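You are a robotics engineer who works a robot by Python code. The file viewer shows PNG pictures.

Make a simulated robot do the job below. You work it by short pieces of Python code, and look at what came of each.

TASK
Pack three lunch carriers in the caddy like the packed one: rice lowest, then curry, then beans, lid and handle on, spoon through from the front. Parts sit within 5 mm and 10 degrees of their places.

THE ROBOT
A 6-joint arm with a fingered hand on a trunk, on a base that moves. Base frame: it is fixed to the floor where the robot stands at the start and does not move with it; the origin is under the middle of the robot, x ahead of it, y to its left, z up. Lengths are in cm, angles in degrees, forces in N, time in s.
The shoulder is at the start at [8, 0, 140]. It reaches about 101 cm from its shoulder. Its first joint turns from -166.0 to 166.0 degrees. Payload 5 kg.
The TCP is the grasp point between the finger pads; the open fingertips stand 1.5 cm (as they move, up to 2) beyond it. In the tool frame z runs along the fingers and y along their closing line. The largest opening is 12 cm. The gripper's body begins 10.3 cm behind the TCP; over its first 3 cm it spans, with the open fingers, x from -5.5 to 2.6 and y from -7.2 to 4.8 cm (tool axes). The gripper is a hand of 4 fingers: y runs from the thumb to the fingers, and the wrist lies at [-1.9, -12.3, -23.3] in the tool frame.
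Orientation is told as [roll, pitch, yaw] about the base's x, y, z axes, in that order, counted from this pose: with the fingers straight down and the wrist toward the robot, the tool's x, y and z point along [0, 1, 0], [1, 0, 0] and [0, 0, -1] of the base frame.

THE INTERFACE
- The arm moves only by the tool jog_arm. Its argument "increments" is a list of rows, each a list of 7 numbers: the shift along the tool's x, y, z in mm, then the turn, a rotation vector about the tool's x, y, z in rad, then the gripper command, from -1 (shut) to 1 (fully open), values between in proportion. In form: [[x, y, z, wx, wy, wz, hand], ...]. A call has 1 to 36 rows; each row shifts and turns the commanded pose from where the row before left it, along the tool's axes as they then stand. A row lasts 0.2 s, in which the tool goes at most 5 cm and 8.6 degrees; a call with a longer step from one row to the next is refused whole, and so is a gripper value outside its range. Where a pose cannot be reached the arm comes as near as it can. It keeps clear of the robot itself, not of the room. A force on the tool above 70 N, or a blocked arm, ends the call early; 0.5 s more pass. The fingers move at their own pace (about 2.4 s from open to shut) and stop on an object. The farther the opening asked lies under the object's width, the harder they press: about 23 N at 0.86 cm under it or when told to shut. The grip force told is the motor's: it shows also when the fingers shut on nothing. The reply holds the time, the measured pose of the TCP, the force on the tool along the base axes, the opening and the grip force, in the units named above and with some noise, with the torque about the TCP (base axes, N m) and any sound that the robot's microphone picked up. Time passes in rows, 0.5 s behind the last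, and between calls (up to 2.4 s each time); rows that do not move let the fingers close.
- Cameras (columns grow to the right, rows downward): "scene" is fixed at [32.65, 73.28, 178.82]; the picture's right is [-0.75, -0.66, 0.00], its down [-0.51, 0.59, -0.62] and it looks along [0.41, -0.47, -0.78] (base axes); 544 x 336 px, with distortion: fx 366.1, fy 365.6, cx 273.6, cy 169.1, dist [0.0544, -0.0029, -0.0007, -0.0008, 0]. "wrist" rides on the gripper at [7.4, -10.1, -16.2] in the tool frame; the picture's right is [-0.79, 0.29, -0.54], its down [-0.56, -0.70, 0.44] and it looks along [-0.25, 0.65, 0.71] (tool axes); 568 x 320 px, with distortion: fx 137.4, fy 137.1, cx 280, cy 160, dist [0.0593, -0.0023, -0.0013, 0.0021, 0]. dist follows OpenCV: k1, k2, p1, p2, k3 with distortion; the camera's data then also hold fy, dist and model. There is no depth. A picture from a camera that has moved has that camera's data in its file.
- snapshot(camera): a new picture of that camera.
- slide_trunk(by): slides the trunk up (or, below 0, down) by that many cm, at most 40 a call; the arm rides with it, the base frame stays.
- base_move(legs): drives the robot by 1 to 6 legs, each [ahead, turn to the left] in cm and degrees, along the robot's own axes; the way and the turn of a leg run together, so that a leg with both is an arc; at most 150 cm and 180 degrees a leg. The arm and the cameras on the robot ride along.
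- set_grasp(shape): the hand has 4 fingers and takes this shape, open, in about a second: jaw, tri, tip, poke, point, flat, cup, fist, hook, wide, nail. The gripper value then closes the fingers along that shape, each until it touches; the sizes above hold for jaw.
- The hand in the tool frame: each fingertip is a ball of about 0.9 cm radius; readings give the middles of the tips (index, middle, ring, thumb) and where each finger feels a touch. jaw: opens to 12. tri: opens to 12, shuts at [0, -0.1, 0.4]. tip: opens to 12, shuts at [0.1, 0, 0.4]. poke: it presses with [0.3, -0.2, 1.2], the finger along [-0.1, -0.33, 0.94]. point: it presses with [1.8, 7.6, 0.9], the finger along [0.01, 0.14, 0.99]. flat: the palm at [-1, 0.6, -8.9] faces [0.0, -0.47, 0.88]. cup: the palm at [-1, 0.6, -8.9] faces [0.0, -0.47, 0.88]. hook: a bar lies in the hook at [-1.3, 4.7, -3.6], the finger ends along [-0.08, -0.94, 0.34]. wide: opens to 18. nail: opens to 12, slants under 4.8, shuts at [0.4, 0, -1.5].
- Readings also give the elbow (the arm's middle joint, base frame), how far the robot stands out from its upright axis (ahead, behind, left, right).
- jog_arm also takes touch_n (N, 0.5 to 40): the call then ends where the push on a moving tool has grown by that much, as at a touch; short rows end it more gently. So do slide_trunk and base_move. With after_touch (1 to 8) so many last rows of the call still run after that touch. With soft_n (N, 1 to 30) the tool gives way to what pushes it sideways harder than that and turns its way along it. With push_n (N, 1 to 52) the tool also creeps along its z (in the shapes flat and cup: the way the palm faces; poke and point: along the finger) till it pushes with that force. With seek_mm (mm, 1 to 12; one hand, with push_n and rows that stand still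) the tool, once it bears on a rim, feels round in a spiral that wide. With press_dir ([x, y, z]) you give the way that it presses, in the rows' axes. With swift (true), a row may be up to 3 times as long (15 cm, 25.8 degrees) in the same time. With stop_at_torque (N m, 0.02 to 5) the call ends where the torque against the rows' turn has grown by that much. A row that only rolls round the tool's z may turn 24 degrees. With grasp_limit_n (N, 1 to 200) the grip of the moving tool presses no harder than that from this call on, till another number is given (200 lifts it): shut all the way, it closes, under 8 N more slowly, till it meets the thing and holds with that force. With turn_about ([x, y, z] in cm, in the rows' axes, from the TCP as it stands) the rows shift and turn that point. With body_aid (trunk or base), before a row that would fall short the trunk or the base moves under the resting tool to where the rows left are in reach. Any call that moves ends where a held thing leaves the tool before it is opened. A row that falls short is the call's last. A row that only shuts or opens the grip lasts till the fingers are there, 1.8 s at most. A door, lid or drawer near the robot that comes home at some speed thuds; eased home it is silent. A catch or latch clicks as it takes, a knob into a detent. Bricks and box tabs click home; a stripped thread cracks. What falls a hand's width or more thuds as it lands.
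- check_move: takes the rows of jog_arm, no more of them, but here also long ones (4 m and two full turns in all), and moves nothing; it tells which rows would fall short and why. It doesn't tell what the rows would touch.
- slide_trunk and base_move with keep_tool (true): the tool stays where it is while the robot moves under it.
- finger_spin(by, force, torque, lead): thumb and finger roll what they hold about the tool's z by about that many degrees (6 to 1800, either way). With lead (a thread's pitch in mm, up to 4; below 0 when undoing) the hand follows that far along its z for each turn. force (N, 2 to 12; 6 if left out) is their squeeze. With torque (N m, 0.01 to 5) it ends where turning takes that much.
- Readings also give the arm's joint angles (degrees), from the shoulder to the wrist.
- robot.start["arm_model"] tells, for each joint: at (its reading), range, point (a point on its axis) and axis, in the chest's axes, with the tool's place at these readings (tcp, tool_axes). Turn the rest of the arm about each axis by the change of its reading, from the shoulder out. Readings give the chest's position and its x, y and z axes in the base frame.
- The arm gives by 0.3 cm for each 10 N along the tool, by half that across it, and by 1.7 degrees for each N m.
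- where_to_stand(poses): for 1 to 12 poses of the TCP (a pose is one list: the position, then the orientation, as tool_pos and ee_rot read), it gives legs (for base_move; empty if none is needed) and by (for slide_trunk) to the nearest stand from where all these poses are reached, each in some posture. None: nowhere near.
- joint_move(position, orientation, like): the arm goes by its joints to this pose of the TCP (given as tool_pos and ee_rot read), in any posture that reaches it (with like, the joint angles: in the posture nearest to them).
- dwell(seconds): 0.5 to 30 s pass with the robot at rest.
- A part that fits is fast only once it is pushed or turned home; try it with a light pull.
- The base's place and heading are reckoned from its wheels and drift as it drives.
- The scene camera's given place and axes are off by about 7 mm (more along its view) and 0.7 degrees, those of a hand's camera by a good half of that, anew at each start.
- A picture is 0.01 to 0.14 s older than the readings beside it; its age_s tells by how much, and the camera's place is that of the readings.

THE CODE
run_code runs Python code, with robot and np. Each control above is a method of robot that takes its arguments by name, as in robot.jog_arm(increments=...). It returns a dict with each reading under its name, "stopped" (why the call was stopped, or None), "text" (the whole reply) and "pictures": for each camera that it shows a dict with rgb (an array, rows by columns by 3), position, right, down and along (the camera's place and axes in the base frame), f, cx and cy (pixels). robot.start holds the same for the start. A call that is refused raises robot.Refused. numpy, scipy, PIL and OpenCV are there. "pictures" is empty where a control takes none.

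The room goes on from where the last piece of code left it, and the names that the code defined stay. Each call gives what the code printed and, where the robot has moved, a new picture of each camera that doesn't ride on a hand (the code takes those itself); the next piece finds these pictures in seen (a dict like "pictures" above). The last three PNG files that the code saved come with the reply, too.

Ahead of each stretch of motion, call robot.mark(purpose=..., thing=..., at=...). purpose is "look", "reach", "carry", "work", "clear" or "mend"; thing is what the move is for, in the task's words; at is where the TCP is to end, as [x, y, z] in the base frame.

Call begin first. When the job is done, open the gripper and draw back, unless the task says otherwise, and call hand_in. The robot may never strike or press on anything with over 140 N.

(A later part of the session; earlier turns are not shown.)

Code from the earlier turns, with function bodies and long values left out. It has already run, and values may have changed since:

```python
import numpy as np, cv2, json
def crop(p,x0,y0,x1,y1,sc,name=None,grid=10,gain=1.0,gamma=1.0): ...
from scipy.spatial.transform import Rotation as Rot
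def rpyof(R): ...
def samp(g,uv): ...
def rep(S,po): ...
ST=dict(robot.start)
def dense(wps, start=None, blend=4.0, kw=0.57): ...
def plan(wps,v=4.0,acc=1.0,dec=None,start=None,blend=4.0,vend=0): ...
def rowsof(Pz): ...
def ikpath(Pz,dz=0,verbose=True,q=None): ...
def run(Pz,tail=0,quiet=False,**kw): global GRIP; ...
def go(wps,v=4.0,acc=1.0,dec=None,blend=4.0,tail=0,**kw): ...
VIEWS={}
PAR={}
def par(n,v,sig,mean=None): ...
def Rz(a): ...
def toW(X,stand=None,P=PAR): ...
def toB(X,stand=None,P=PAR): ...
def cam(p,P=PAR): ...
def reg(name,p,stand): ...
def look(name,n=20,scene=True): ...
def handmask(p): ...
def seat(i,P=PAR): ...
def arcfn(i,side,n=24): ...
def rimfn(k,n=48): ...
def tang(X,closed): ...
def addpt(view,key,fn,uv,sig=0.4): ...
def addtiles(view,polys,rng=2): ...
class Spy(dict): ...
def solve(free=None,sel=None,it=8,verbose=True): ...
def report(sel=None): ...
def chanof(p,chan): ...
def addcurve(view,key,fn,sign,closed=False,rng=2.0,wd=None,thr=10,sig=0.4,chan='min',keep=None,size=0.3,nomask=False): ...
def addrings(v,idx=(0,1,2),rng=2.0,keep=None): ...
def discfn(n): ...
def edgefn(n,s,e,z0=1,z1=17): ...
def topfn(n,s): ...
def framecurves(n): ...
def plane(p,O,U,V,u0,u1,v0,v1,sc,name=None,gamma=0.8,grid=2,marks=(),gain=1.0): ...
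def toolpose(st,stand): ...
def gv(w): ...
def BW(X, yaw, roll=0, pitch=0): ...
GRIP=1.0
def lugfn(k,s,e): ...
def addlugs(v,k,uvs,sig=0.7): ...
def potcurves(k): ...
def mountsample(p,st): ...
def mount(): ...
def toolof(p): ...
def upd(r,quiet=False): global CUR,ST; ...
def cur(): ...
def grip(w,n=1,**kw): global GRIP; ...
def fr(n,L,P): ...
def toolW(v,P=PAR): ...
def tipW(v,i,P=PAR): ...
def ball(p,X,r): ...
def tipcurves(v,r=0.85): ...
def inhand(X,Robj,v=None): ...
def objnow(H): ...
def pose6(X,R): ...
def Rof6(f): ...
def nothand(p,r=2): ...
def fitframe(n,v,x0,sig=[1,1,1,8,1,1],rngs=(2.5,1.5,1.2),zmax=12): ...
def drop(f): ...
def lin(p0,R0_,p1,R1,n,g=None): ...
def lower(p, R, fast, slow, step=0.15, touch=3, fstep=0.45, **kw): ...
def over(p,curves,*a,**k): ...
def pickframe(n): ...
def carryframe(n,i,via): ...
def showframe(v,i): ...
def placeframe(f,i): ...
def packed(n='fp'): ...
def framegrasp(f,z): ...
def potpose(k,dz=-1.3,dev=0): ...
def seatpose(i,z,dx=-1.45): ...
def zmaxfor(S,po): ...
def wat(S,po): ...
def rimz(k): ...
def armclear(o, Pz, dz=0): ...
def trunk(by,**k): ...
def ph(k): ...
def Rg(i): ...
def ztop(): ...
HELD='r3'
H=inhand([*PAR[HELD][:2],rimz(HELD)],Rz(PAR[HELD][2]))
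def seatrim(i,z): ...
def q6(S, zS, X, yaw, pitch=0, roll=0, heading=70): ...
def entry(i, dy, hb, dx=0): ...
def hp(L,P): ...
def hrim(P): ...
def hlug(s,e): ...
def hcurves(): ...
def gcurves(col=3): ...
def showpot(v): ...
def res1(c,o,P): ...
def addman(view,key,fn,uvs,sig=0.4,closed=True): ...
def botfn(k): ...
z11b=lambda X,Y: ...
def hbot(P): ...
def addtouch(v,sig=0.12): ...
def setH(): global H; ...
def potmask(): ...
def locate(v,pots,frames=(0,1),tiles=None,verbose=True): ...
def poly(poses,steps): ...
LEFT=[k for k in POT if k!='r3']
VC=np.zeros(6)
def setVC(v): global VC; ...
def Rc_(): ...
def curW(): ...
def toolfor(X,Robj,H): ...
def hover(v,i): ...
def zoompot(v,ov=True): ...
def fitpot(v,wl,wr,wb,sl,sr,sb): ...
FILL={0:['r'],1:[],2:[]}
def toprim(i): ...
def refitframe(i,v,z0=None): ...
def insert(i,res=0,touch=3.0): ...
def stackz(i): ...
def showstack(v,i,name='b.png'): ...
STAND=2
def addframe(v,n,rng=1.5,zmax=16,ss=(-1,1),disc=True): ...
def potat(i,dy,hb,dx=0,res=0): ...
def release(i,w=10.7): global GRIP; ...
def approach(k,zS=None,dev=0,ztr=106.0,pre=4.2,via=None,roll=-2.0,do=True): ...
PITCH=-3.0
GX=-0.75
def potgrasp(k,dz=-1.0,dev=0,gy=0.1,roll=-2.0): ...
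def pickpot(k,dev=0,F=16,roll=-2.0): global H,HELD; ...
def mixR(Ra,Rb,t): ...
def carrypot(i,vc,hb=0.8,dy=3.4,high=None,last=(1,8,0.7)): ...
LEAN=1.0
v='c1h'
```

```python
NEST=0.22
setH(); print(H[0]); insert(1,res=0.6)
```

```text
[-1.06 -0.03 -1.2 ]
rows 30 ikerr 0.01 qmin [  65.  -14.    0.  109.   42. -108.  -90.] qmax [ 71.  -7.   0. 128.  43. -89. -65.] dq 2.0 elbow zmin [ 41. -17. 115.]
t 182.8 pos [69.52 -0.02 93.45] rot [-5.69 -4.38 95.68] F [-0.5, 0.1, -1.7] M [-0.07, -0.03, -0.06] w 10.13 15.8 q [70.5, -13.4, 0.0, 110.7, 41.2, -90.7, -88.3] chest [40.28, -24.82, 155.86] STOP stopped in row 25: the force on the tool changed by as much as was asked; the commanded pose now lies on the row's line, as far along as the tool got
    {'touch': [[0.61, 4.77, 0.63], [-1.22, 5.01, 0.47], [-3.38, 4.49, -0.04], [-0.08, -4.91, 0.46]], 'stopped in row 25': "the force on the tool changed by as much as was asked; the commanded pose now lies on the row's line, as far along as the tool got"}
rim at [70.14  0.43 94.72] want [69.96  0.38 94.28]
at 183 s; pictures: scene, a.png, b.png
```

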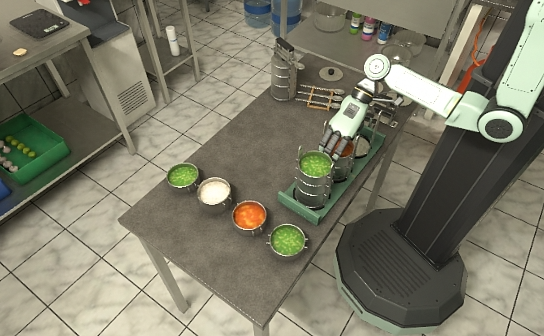

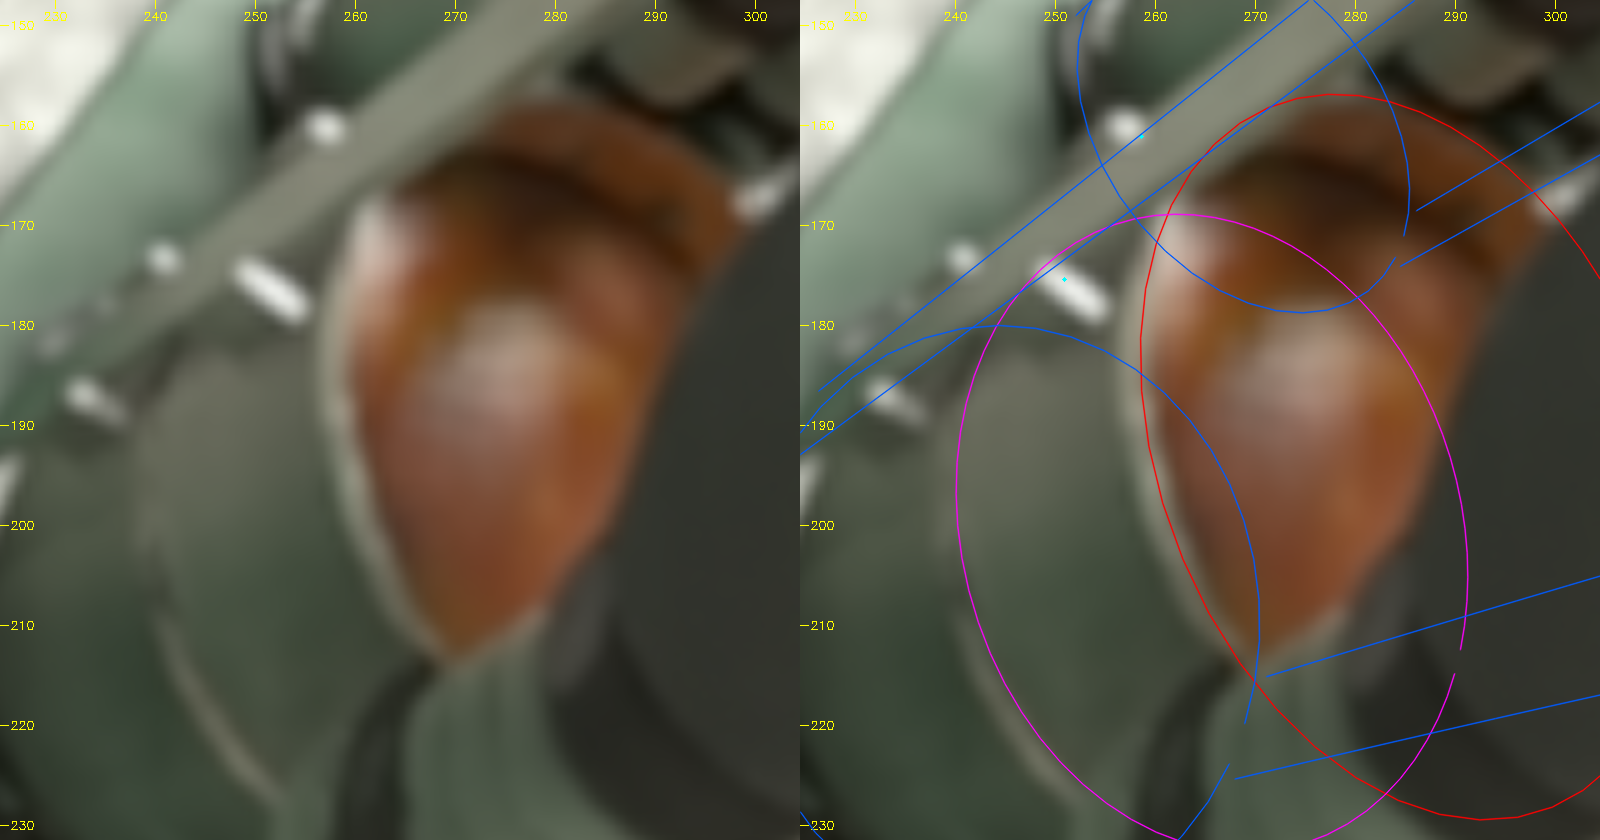

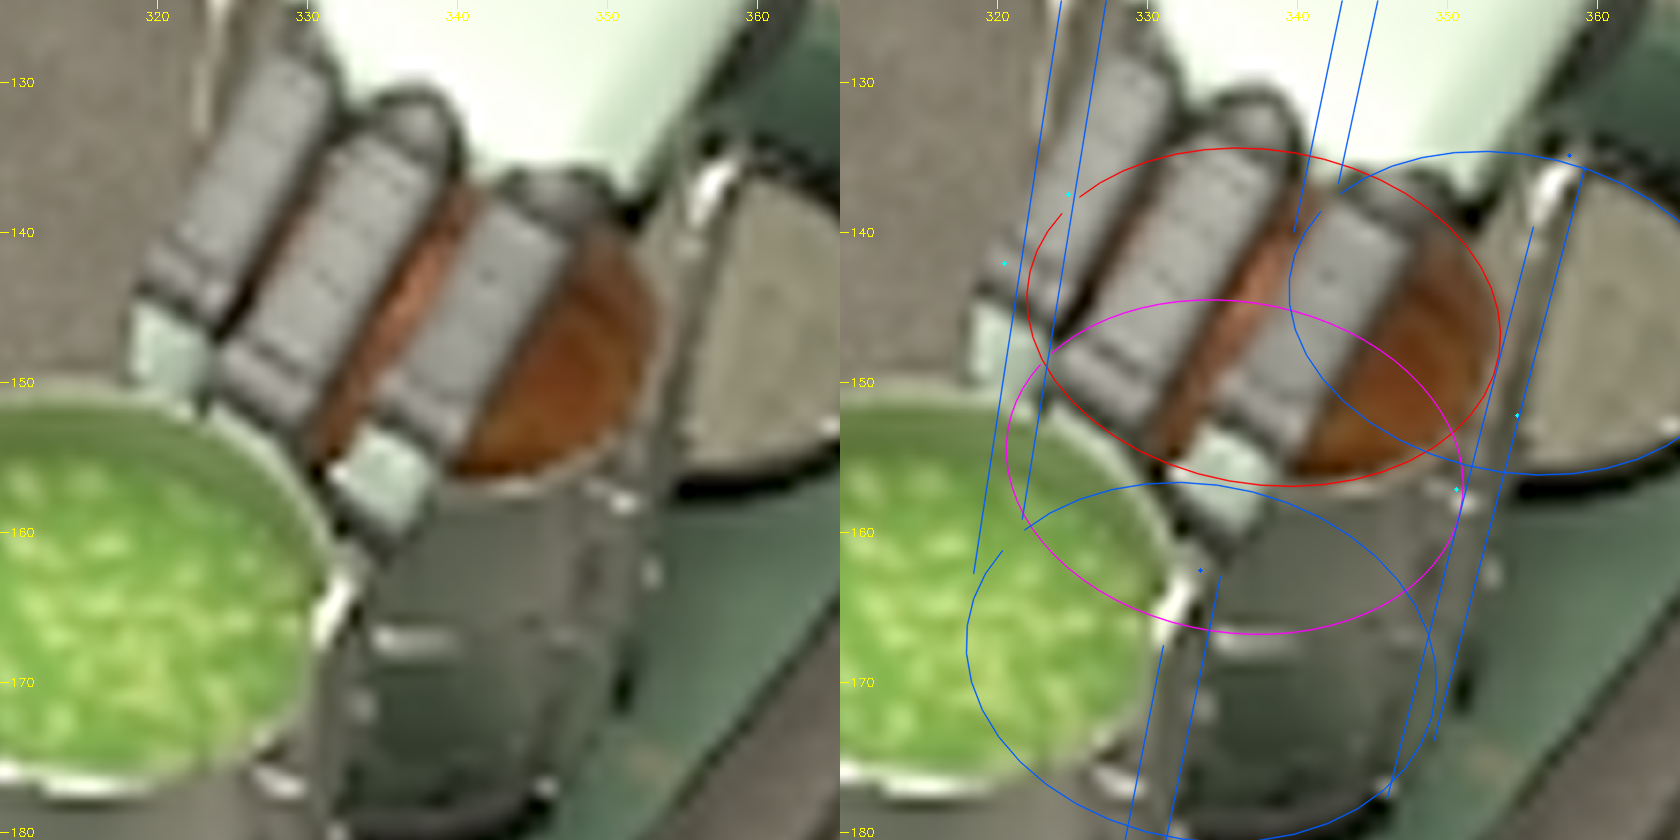

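```python
PITCH=0.0
for dev,roll in[(0,-2),(-20,-2),(-25,-2),(-20,-6),(-25,-6),(-20,-10),(-15,-12)]:
    p,R=potgrasp('b3',dev=dev,roll=roll); out=[]
    for zS in(126,130,134,138):
        dz=zS-ST['chest position'][2]; o=ikpath([(p,R,0)],dz=dz,verbose=False,q=[30,55,0,40,20,-50,-30]); out.append((zS,round(o[0,3]),round(o[0,7],1),armclear(o,None,dz)[0]))
    print(dev,roll,[tuple(float(x) for x in t) for t in out])
```

```text
0 -2 [(126.0, 8.0, 0.3, 15.2), (130.0, 26.0, 1.5, 12.3), (134.0, 6.0, 3.1, 17.8), (138.0, 2.0, 4.3, 19.4)]
-20 -2 [(126.0, 40.0, 0.0, 7.2), (130.0, 33.0, 0.0, 9.8), (134.0, 12.0, 0.0, 15.2), (138.0, 5.0, 2.1, 17.5)]
-25 -2 [(126.0, 43.0, 0.0, 6.4), (130.0, 36.0, 0.0, 8.8), (134.0, 24.0, 0.0, 12.5), (138.0, 2.0, 1.4, 17.6)]
-20 -6 [(126.0, 44.0, 0.0, 5.9), (130.0, 38.0, 0.0, 8.3), (134.0, 27.0, 0.0, 11.7), (138.0, 14.0, 7.6, 15.3)]
-25 -6 [(126.0, 46.0, 0.0, 5.2), (130.0, 40.0, 0.0, 7.6), (134.0, 30.0, 0.0, 10.8), (138.0, 15.0, 1.8, 14.9)]
-20 -10 [(126.0, 48.0, 0.0, 4.7), (130.0, 42.0, 0.0, 7.0), (134.0, 32.0, 0.0, 10.1), (138.0, 7.0, 0.3, 16.0)]
-15 -12 [(126.0, 48.0, 0.0, 4.8), (130.0, 42.0, 0.0, 6.9), (134.0, 33.0, 0.0, 9.9), (138.0, 9.0, 0.2, 15.7)]
at 183 s; pictures: none, as the robot has not moved
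```

```python
def release(i,w=10.6,s=0.25):
    p0,Rc=cur(); robot.mark(purpose='clear',thing={'r':'rice','c':'curry','b':'beans'}[HELD[0]]+' pot',at=[round(p0[0],1),round(p0[1]-0.8,1),106])
    sh=Rg(i)@[0,-1,0]
    run([(p0,Rc,GRIP),(p0+0.4*s*sh,Rc,gv(w)),(p0+s*sh,Rc,gv(w))],tail=1); FILL[i].append(HELD[0]); print(ST['fingertips'])
release(1,10.7,0.15)
GX=-0.9
approach('b3',132.5,dev=-22,roll=-5)
showstack('b3pre',0,'b.png'); showstack('b3pre',1,'c.png')
```

```text
t 184.3 pos [69.53 -0.3  93.38] rot [-5.76 -4.39 95.65] F [-0.5, 0.1, 0.0] M [-0.04, -0.01, 0.01] w 10.4 0.2 q [70.9, -13.4, 0.0, 110.6, 41.4, -90.9, -88.6] chest [40.27, -24.81, 155.86]  
    {'touch': [[0.66, 4.87, 0.67], None, None, None]}
[[0.82, 5.54, 0.65], [-1.37, 5.86, 0.51], [-3.61, 5.55, 0.06], [0.06, -5.81, 0.44]]
rows 20 ikerr 0.00 qmin [  38.  -13.    0.   41.   11. -107.  -89.] qmax [ 72.  56.   0. 128.  44. -61. -26.] dq 10.0 elbow zmin [ 42. -17. 115.]
(np.float64(13.0), array([ 36., -17., 115.])) zt 112.72205074011794
rows 1 ikerr 0.00 qmin [ 38.  56.   0.  32.  11. -61. -28.] qmax [ 38.  56.   0.  41.  12. -53. -26.] dq 9.0 elbow zmin [ 70.   5. 113.]
(np.float64(10.1), array([ 70.,   6., 113.]))
t 188.8 pos [103.08  37.14 113.09] rot [-4.72 -0.4  60.98] F [-0.1, 0.4, 0.0] M [0.02, -0.01, 0.03] w 11.68 0.1 q [38.2, 55.3, 0.0, 42.1, 11.3, -61.4, -26.4] chest [40.27, -24.83, 155.86]  
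t 192.2 pos [103.06  37.1   89.82] rot [-4.8  -0.56 60.92] F [0.6, -0.7, 0.2] M [-0.01, 0.02, 0.0] w 11.68 0.1 q [38.2, 55.4, 0.0, 41.8, 11.4, -61.0, -26.5] chest [40.12, -24.96, 132.65]  
v_b3pre [ 0.02  0.08 -0.02  0.   -0.06 -0.15] +- [0.01 0.02 0.03 0.1  0.09 0.08]
at 192 s; pictures: scene, a.png, b.png, c.png
```

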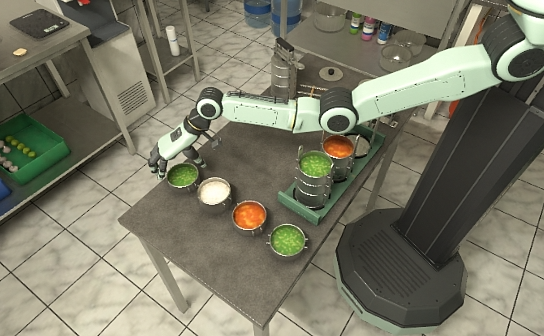

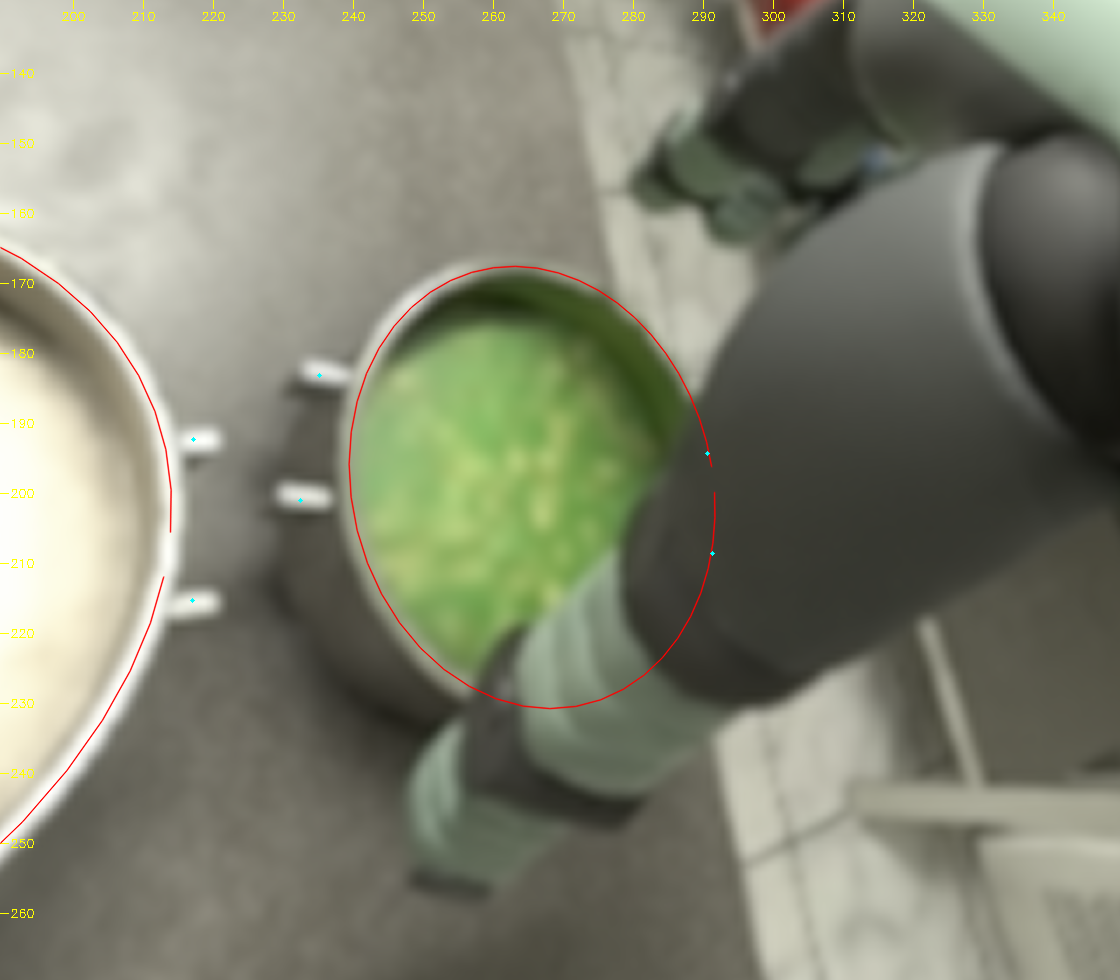

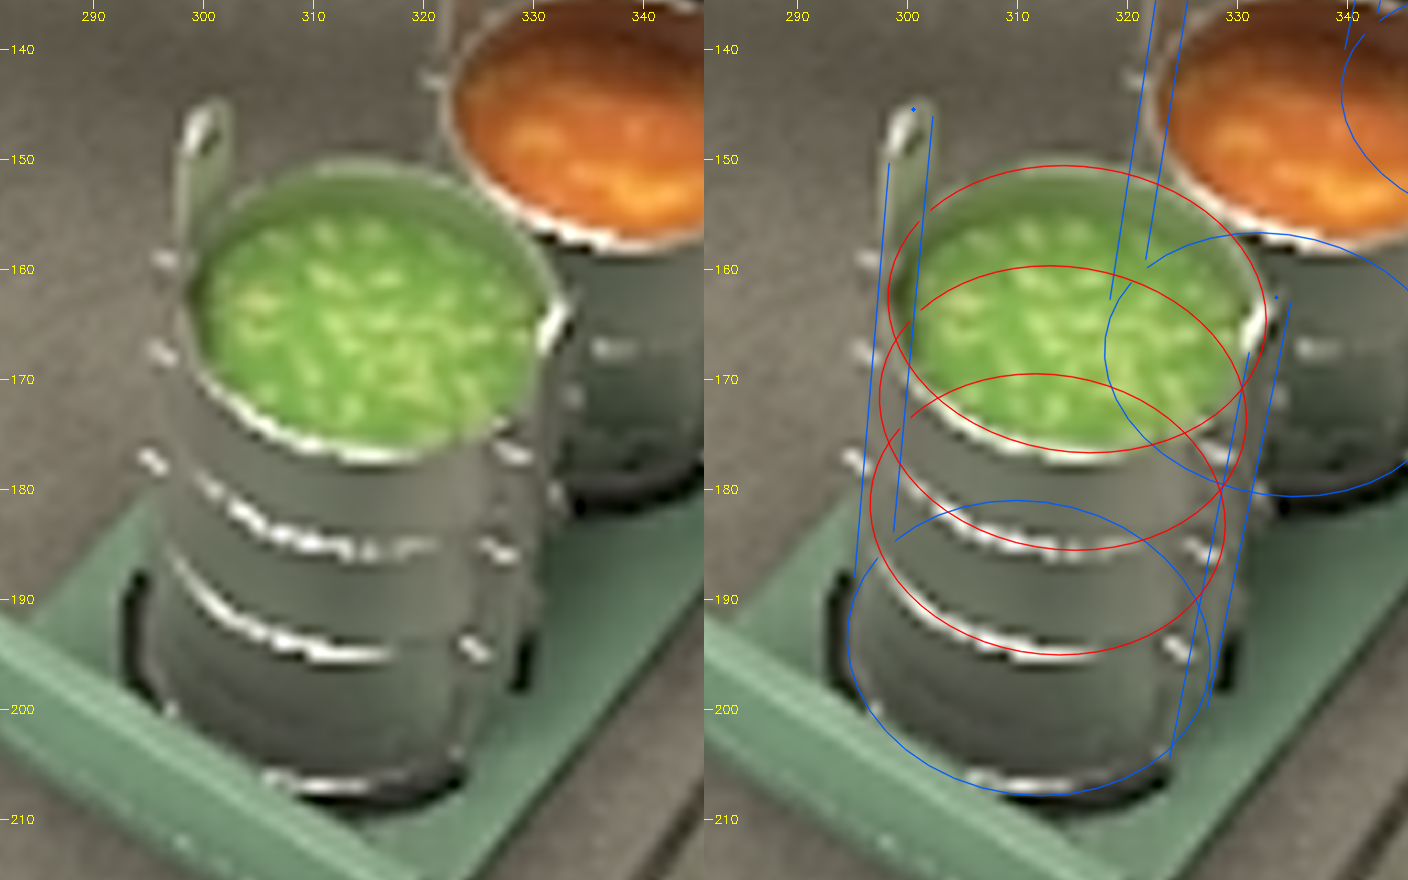

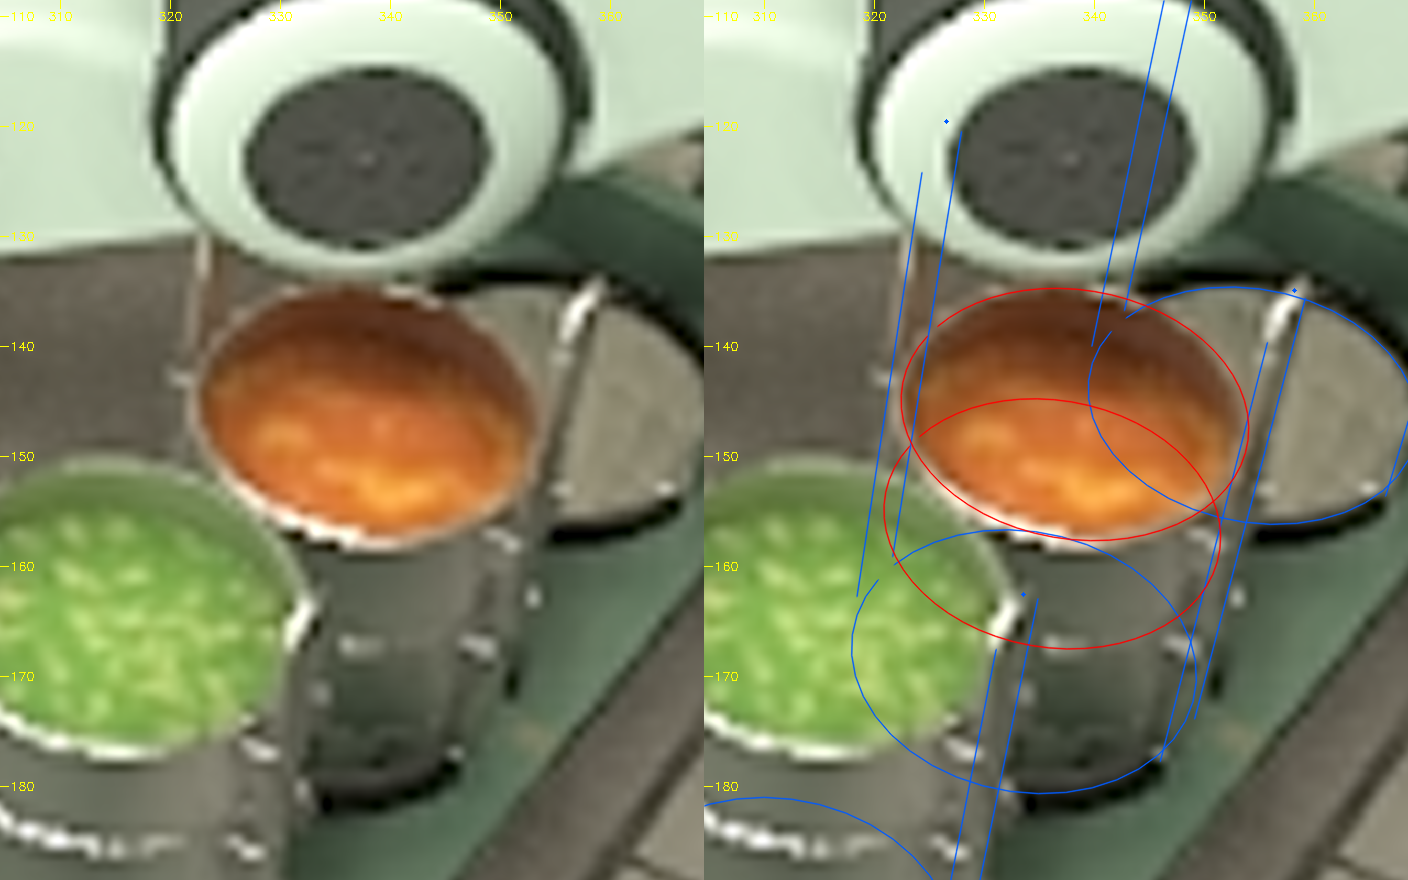

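```python
import inspect
print(PAR['b3'], potgrasp('b3',dev=-22,roll=-5)[0], cur()[0])
potgrasp.__defaults__=(-1.15,0,0.1,-2.0)
r=pickpot('b3',dev=-22,roll=-5); print(r['text'])
crop(cam('b3g'),190,110,370,290,6,'a.png')
```

```text
[103.97  36.8   -7.9 ] [102.98  37.19  85.16] [103.06  37.1   89.82]
rows 6 ikerr 0.00 qmin [ 38.  56.   0.  30.  11. -61. -29.] qmax [ 38.  57.   0.  41.  12. -52. -27.] dq 3.0 elbow zmin [ 70.   5. 113.]
t 195.1 pos [103.01  37.04  84.95] rot [-4.9   0.29 60.95] F [-0.1, 0.2, -0.2] M [0.01, 0.01, 0.02] w 10.34 15.7 q [38.1, 57.0, 0.0, 30.5, 12.1, -52.2, -28.6] chest [40.13, -24.94, 132.65]  
    {'mean force': [-0.6, 0.02, -0.09], 'touch': [[0.71, 4.92, 0.52], [-1.38, 5.17, 0.45], None, [-0.22, -4.83, 0.04]]}
[[0.84, 5.59, 0.59], [-1.44, 5.82, 0.3], [-3.52, 5.53, 0.07], [0.01, -5.53, 0.45]]
H [-0.93  0.12 -1.23]
time: 195.1
tool_pos: [102.91, 36.95, 84.96]
ee_rot: [-5.0, 0.3, 60.8]
ft_force: [-0.1, 0.2, -0.2]
mean force: [-0.6, 0.02, -0.09]
moment: [0.01, 0.01, 0.02]
gripper_width: 10.34
gripper_force: 15.7
shape: wide
fingertips: [[0.84, 5.59, 0.59], [-1.44, 5.82, 0.3], [-3.52, 5.53, 0.07], [0.01, -5.53, 0.45]]
touch: [[0.71, 4.92, 0.52], [-1.38, 5.17, 0.45], -, [-0.22, -4.83, 0.04]]
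joint angles: [38.1, 57.0, 0.0, 30.5, 12.1, -52.2, -28.6]
elbow: [70.92, 5.64, 113.72]
joints allow a turn about the tool's z of: [60.0, -10.0]
trunk travel left (down, up): [-60.3, 23.7]
robot x, y, heading: [40.13, -24.9, 76.3]
stands out: [83.5, 29.6, 33.8, 53.0]
chest position: [40.13, -24.94, 132.65]
chest axes: [[0.2335, 0.9723, -0.0001], [-0.9723, 0.2335, 0.0002], [0.0002, 0.0001, 1.0]]
at 195 s; pictures: scene, a.png
```

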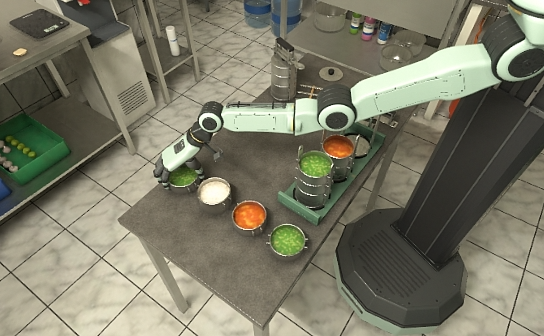

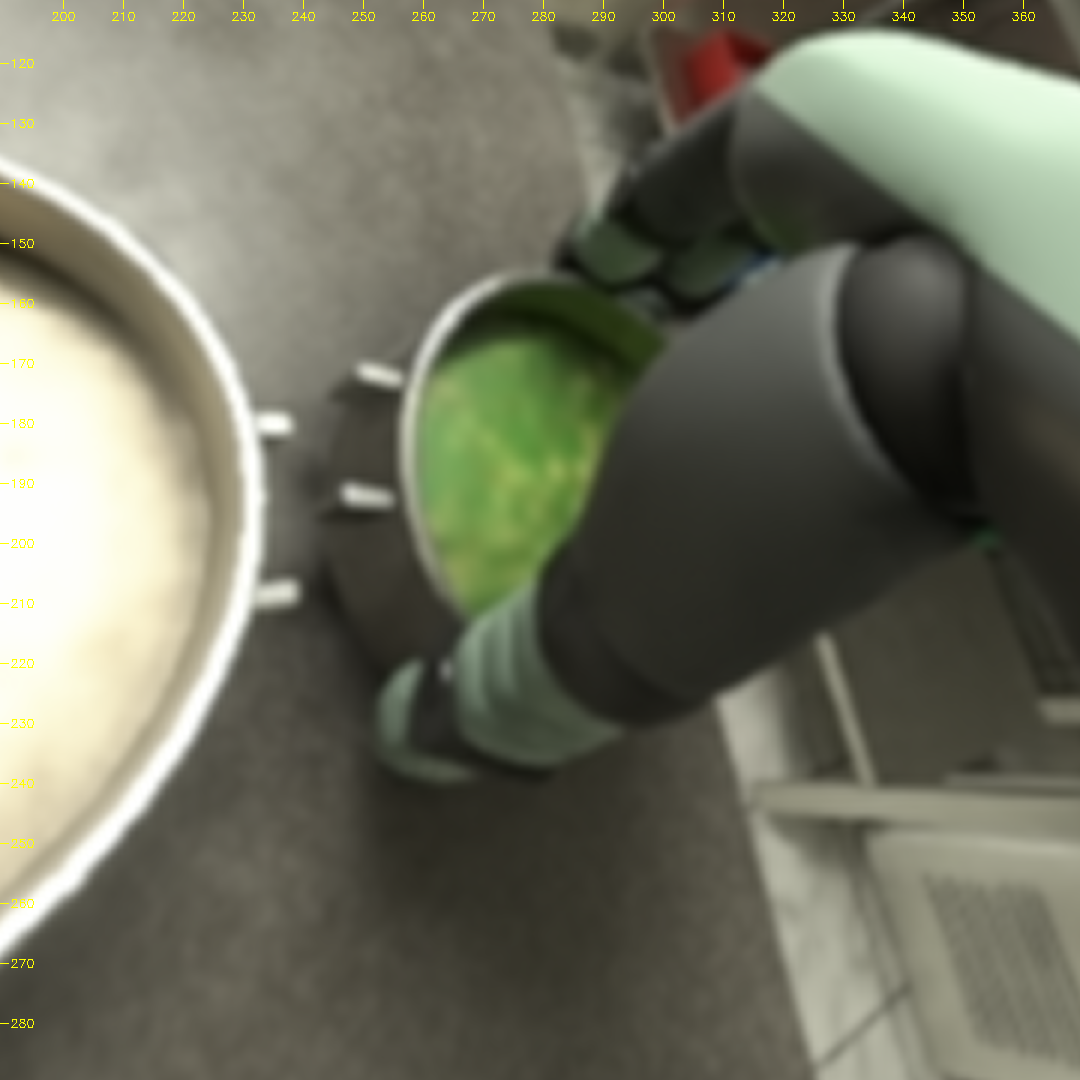

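```python
print(LEAN,PITCH); p2,R2=potat(1,3.4,0.8); print(p2,rpyof(R2))
carrypot(1,'c1h',last=(8,6,0.8))
```

```text
1.0 0.0
[ 69.15   3.36 106.39] [-4.52 -0.65 73.17]
t 198.7 pos [103.06  36.97 108.42] rot [-4.92  0.27 60.85] F [0.6, -0.3, -1.7] M [0.05, 0.04, 0.03] w 10.28 16.5 q [38.1, 56.8, 0.0, 31.6, 12.0, -53.0, -28.4] chest [40.32, -24.87, 155.88]  
    {'touch': [[0.7, 4.88, 0.49], [-1.4, 5.12, 0.44], None, [-0.25, -4.84, -0.03]]}
rows 19 ikerr 0.00 qmin [ 38. -14.   0.  32.  12. -93. -47.] qmax [ 57.  57.   0. 135.  27. -53. -28.] dq 10.0 elbow zmin [ 42. -17. 115.]
t 202.7 pos [ 68.84   3.59 106.41] rot [-4.9  -0.61 72.64] F [0.1, 0.3, -1.6] M [0.02, 0.05, -0.04] w 10.25 16.3 q [55.9, -14.4, 0.0, 135.6, 26.0, -92.4, -45.8] chest [40.18, -24.93, 155.76]  
    {'touch': [[0.63, 4.92, 0.46], [-1.41, 5.07, 0.35], None, [-0.2, -4.82, -0.02]]}
[[0.76, 5.52, 0.63], [-1.44, 5.82, 0.3], [-3.53, 5.43, 0.01], [-0.05, -5.48, 0.48]]
v_b3h [ 0.1   0.   -0.05 -0.09 -0.16 -0.08] +- [0.03 0.02 0.03 0.05 0.08 0.05]
hp [ 69.48   3.87 107.67   3.86   0.72  -0.44]
at 203 s; pictures: scene, a.png, b.png
```

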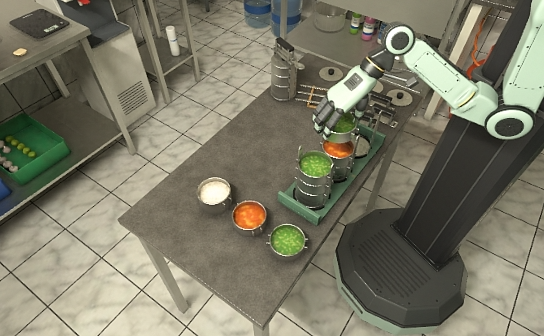

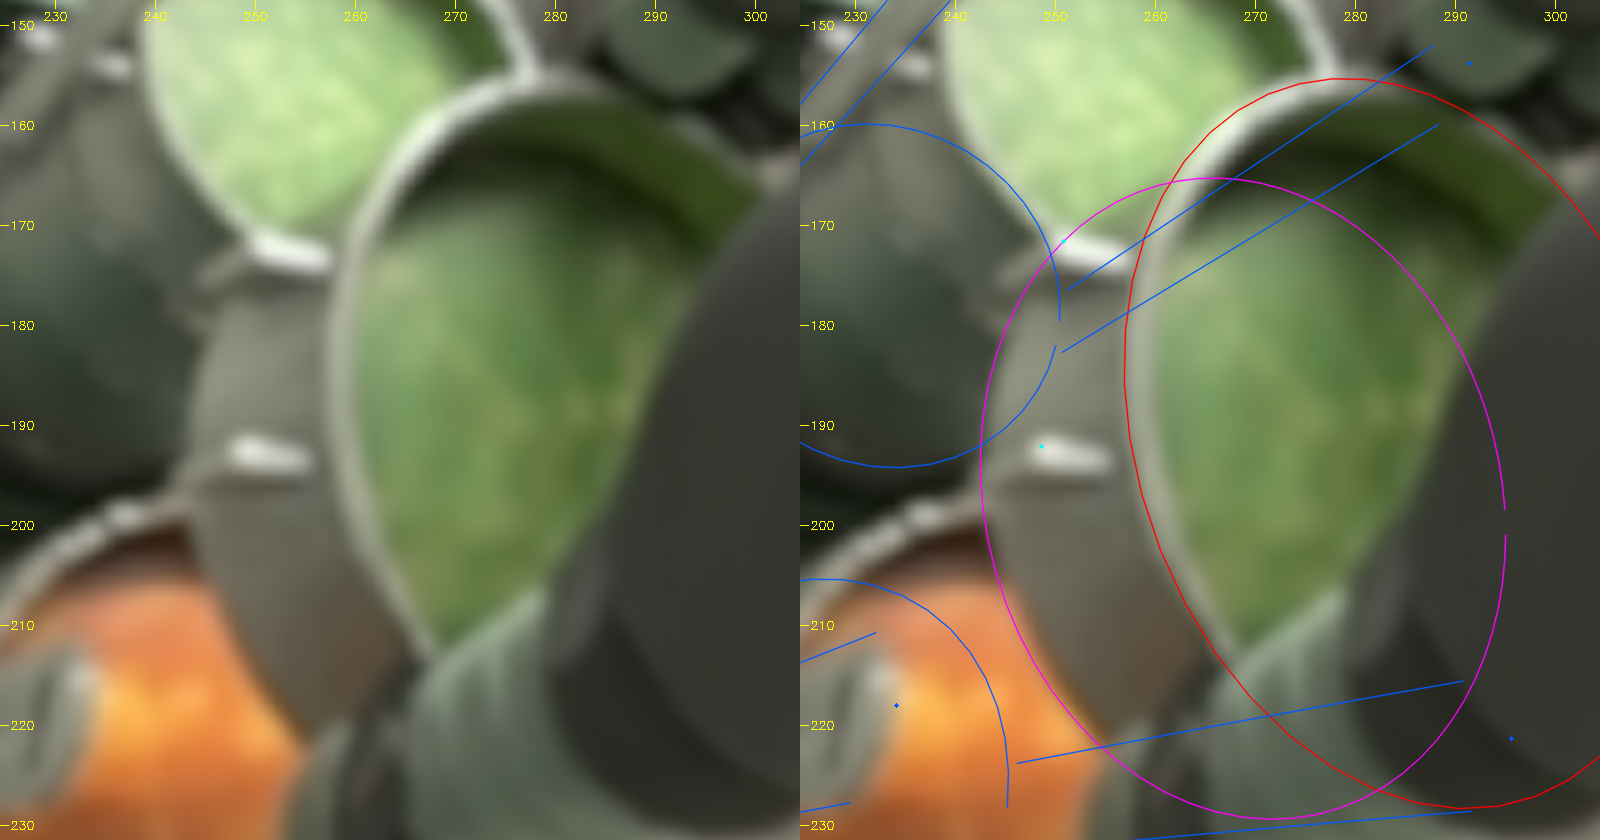

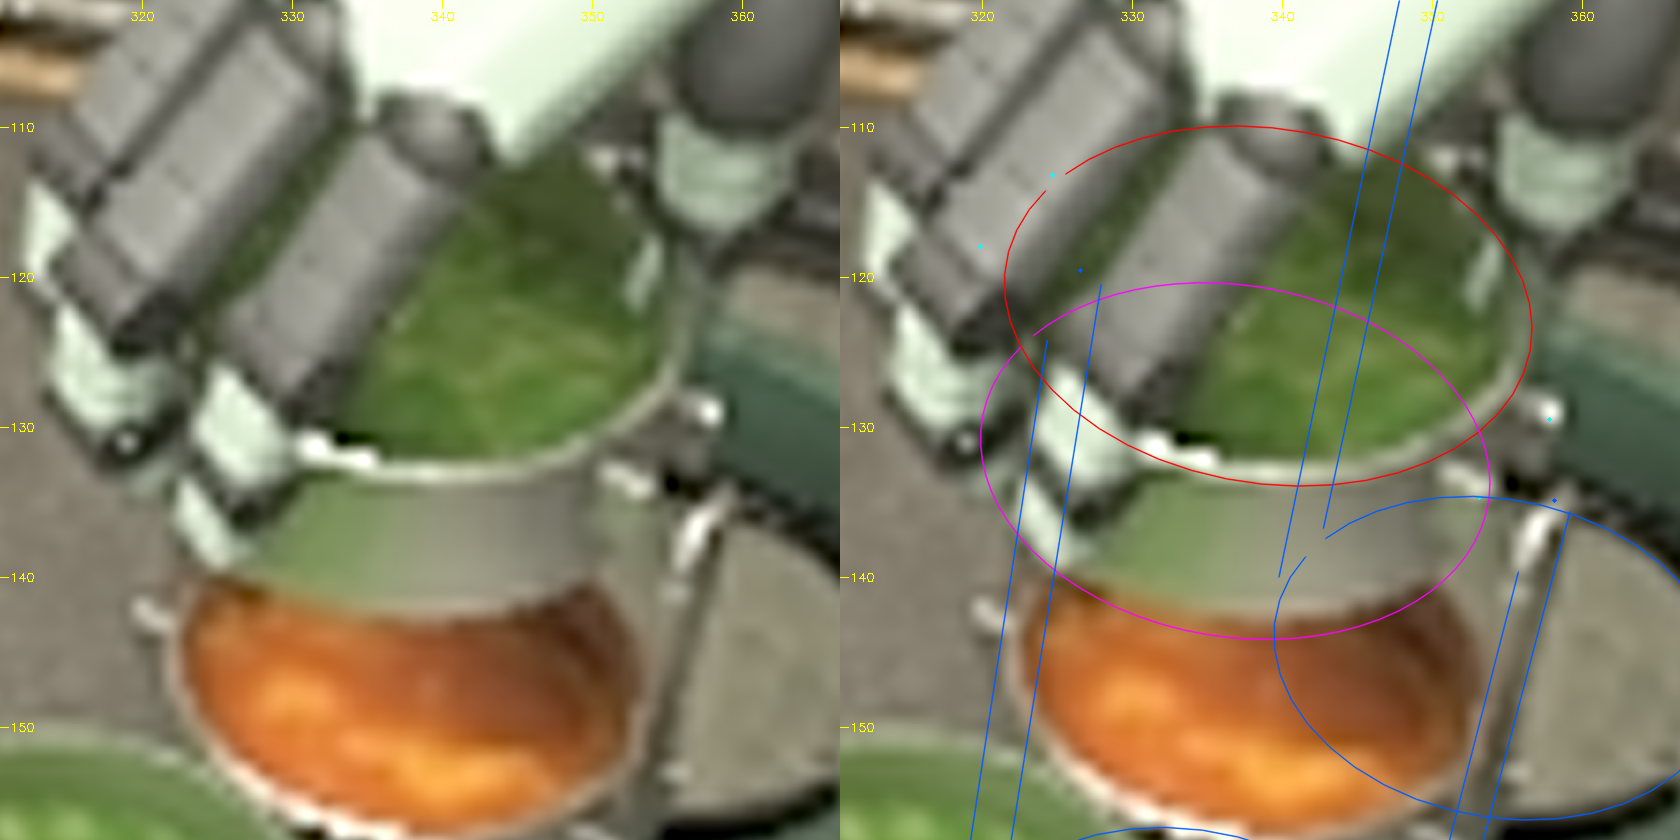

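```python
fitpot('b3h',[(262,243),(243,450)],[(328,400),(323,350),(334,260),(362,188),(420,113),(480,79),(349,520),(384,595),(424,655)],[(189,430),(186,500),(200,570),(240,652),(295,735),(200,370)],[(642,487),(710,413)],[(400,481),(480,484),(560,466),(640,422),(682,368)],[])
print(seat(1),PAR['g1'])
```

```text
hp [ 69.42   3.92 107.85   5.06   0.64  -1.61] +- [0.04 0.04 0.09 0.66 0.86 0.76]
('b3h', 'hpl1') 2 med 0.09 rms 0.11 [-0.1 -0. ]
('b3h', 'hpl-1') 2 med 0.03 rms 0.03 [-0. -0.]
('b3h_s', 'hpl1') 2 med 0.31 rms 0.33 [0.2 0.4]
('b3h_s', 'hpl-1') 2 med 0.13 rms 0.13 [0.1 0.1]
('b3h', 'hprim') 9 med 0.14 rms 0.21 
('b3h', 'hpbot') 6 med 0.30 rms 0.32 
('b3h_s', 'hprim') 5 med 0.30 rms 0.31 
('b3h', 'hptouch') 3 med 0.03 rms 0.03 
[69.93  0.28  0.  ] [69.96  0.38  4.32]
at 203 s; pictures: a.png, b.png
```

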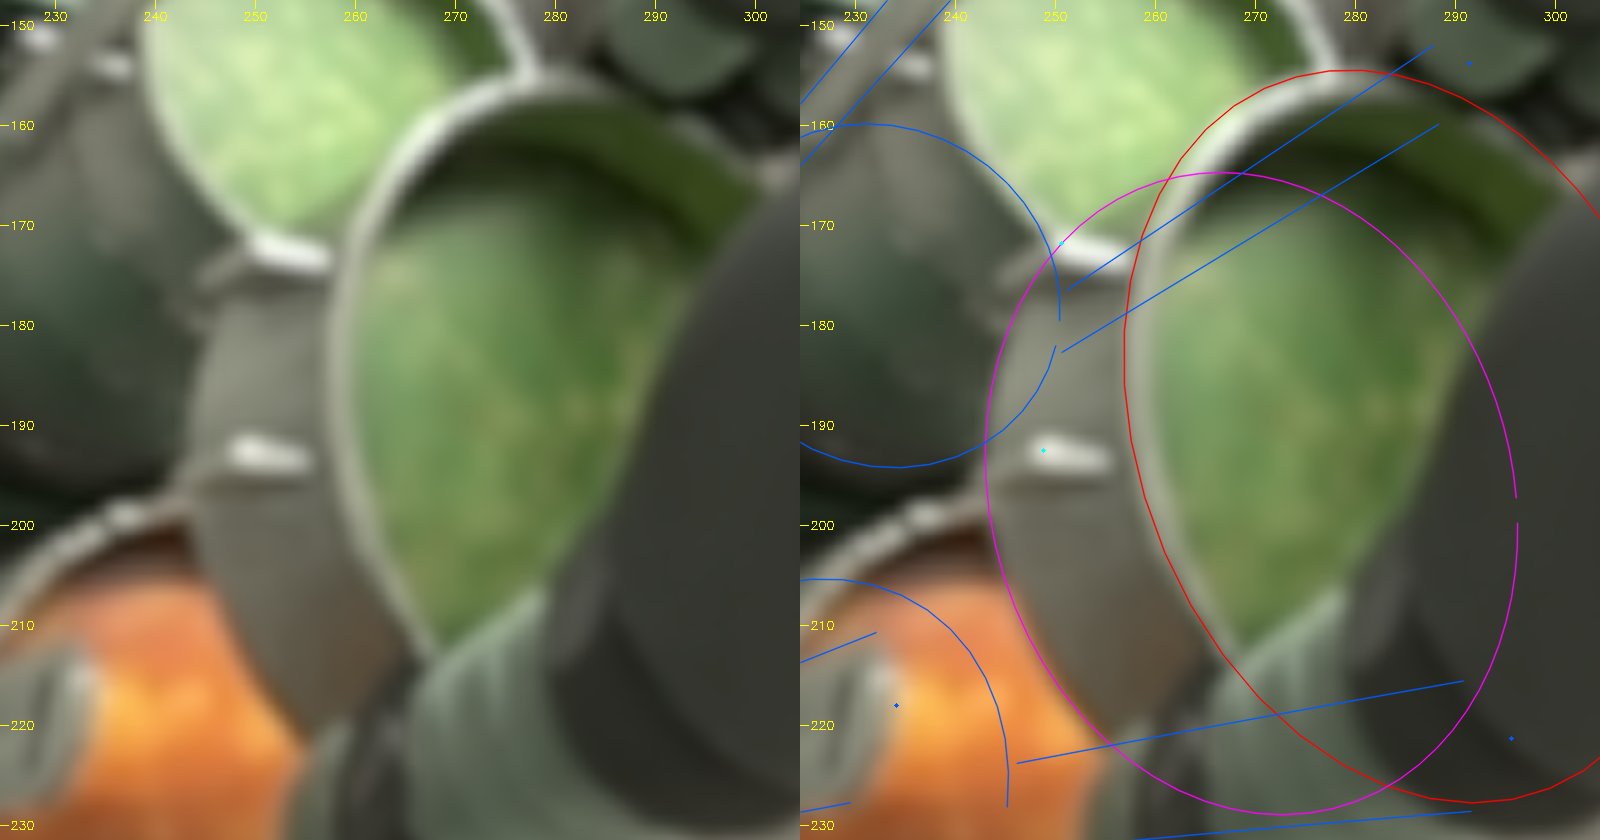

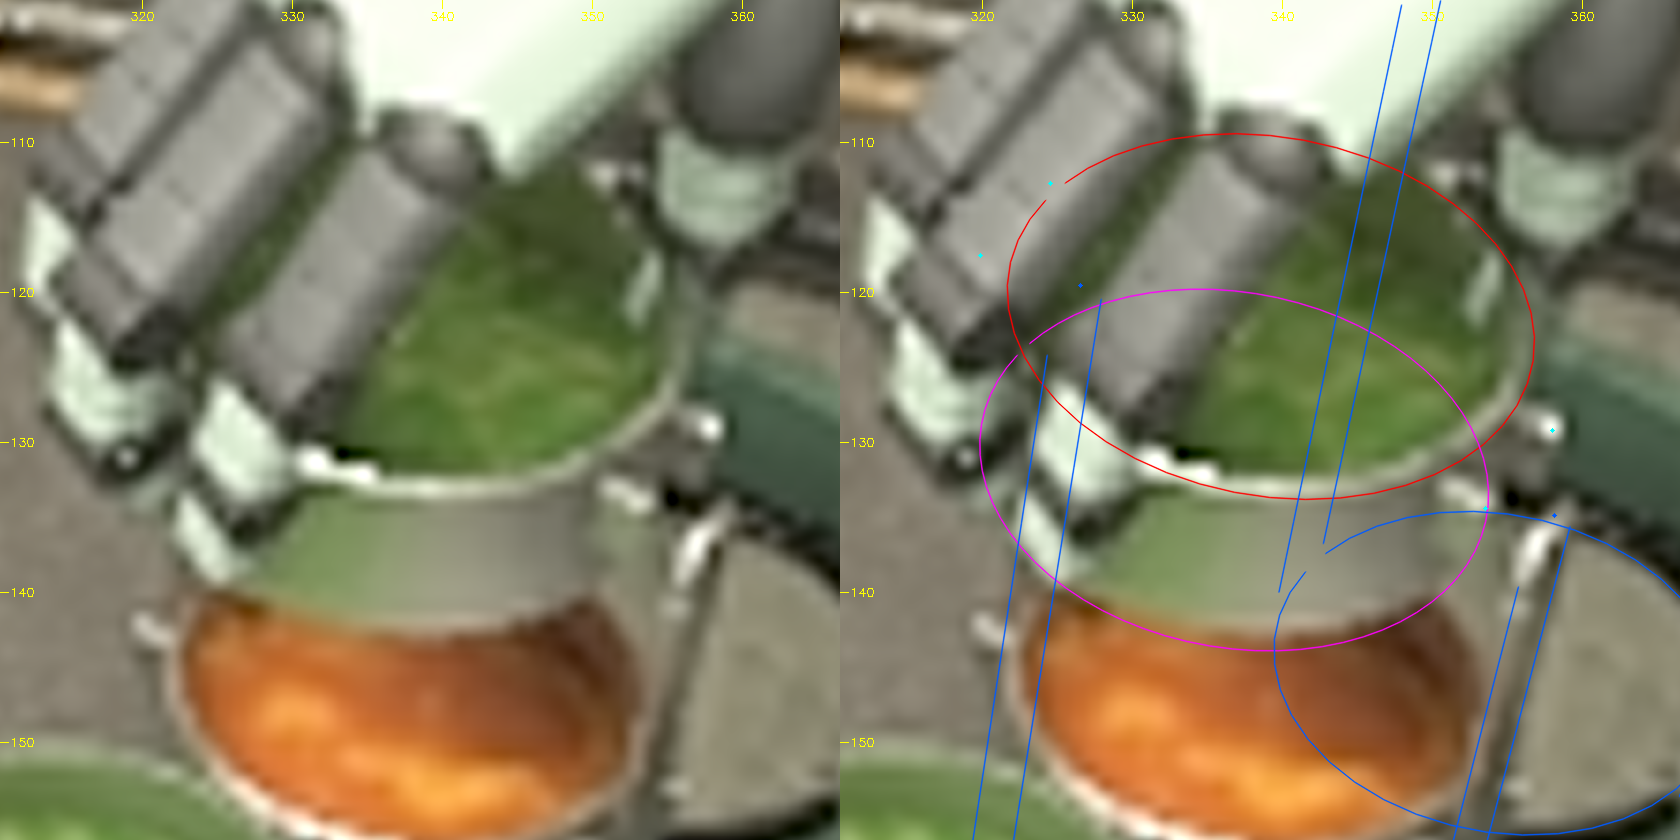

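```python
setH(); print(H[0]); insert(1,0.0); showstack(HELD+'dn',1,'c.png')
```

```text
[-0.88  0.15 -1.43]
rows 26 ikerr 0.01 qmin [ 56. -19.   0. 121.  26. -93. -60.] qmax [ 64. -15.   0. 136.  30. -80. -46.] dq 2.0 elbow zmin [ 36. -19. 115.]
t 206.2 pos [ 69.6   -0.08 102.69] rot [-3.51 -0.04 72.44] F [0.2, 1.6, -0.9] M [0.04, 0.02, 0.0] w 10.18 16.1 q [64.6, -16.4, 0.0, 130.5, 30.1, -90.9, -54.9] chest [40.16, -24.92, 155.76] STOP stopped in row 14: the force on the tool changed by as much as was asked; the commanded pose now lies on the row's line, as far along as the tool got
    {'touch': [[0.63, 4.78, 0.42], [-1.41, 5.1, 0.43], None, [-0.19, -4.81, -0.02]], 'stopped in row 14': "the force on the tool changed by as much as was asked; the commanded pose now lies on the row's line, as far along as the tool got"}
rim at [ 70.16   0.23 104.11] want [69.96  0.38 98.25]
at 206 s; pictures: scene, a.png, b.png, c.png
```

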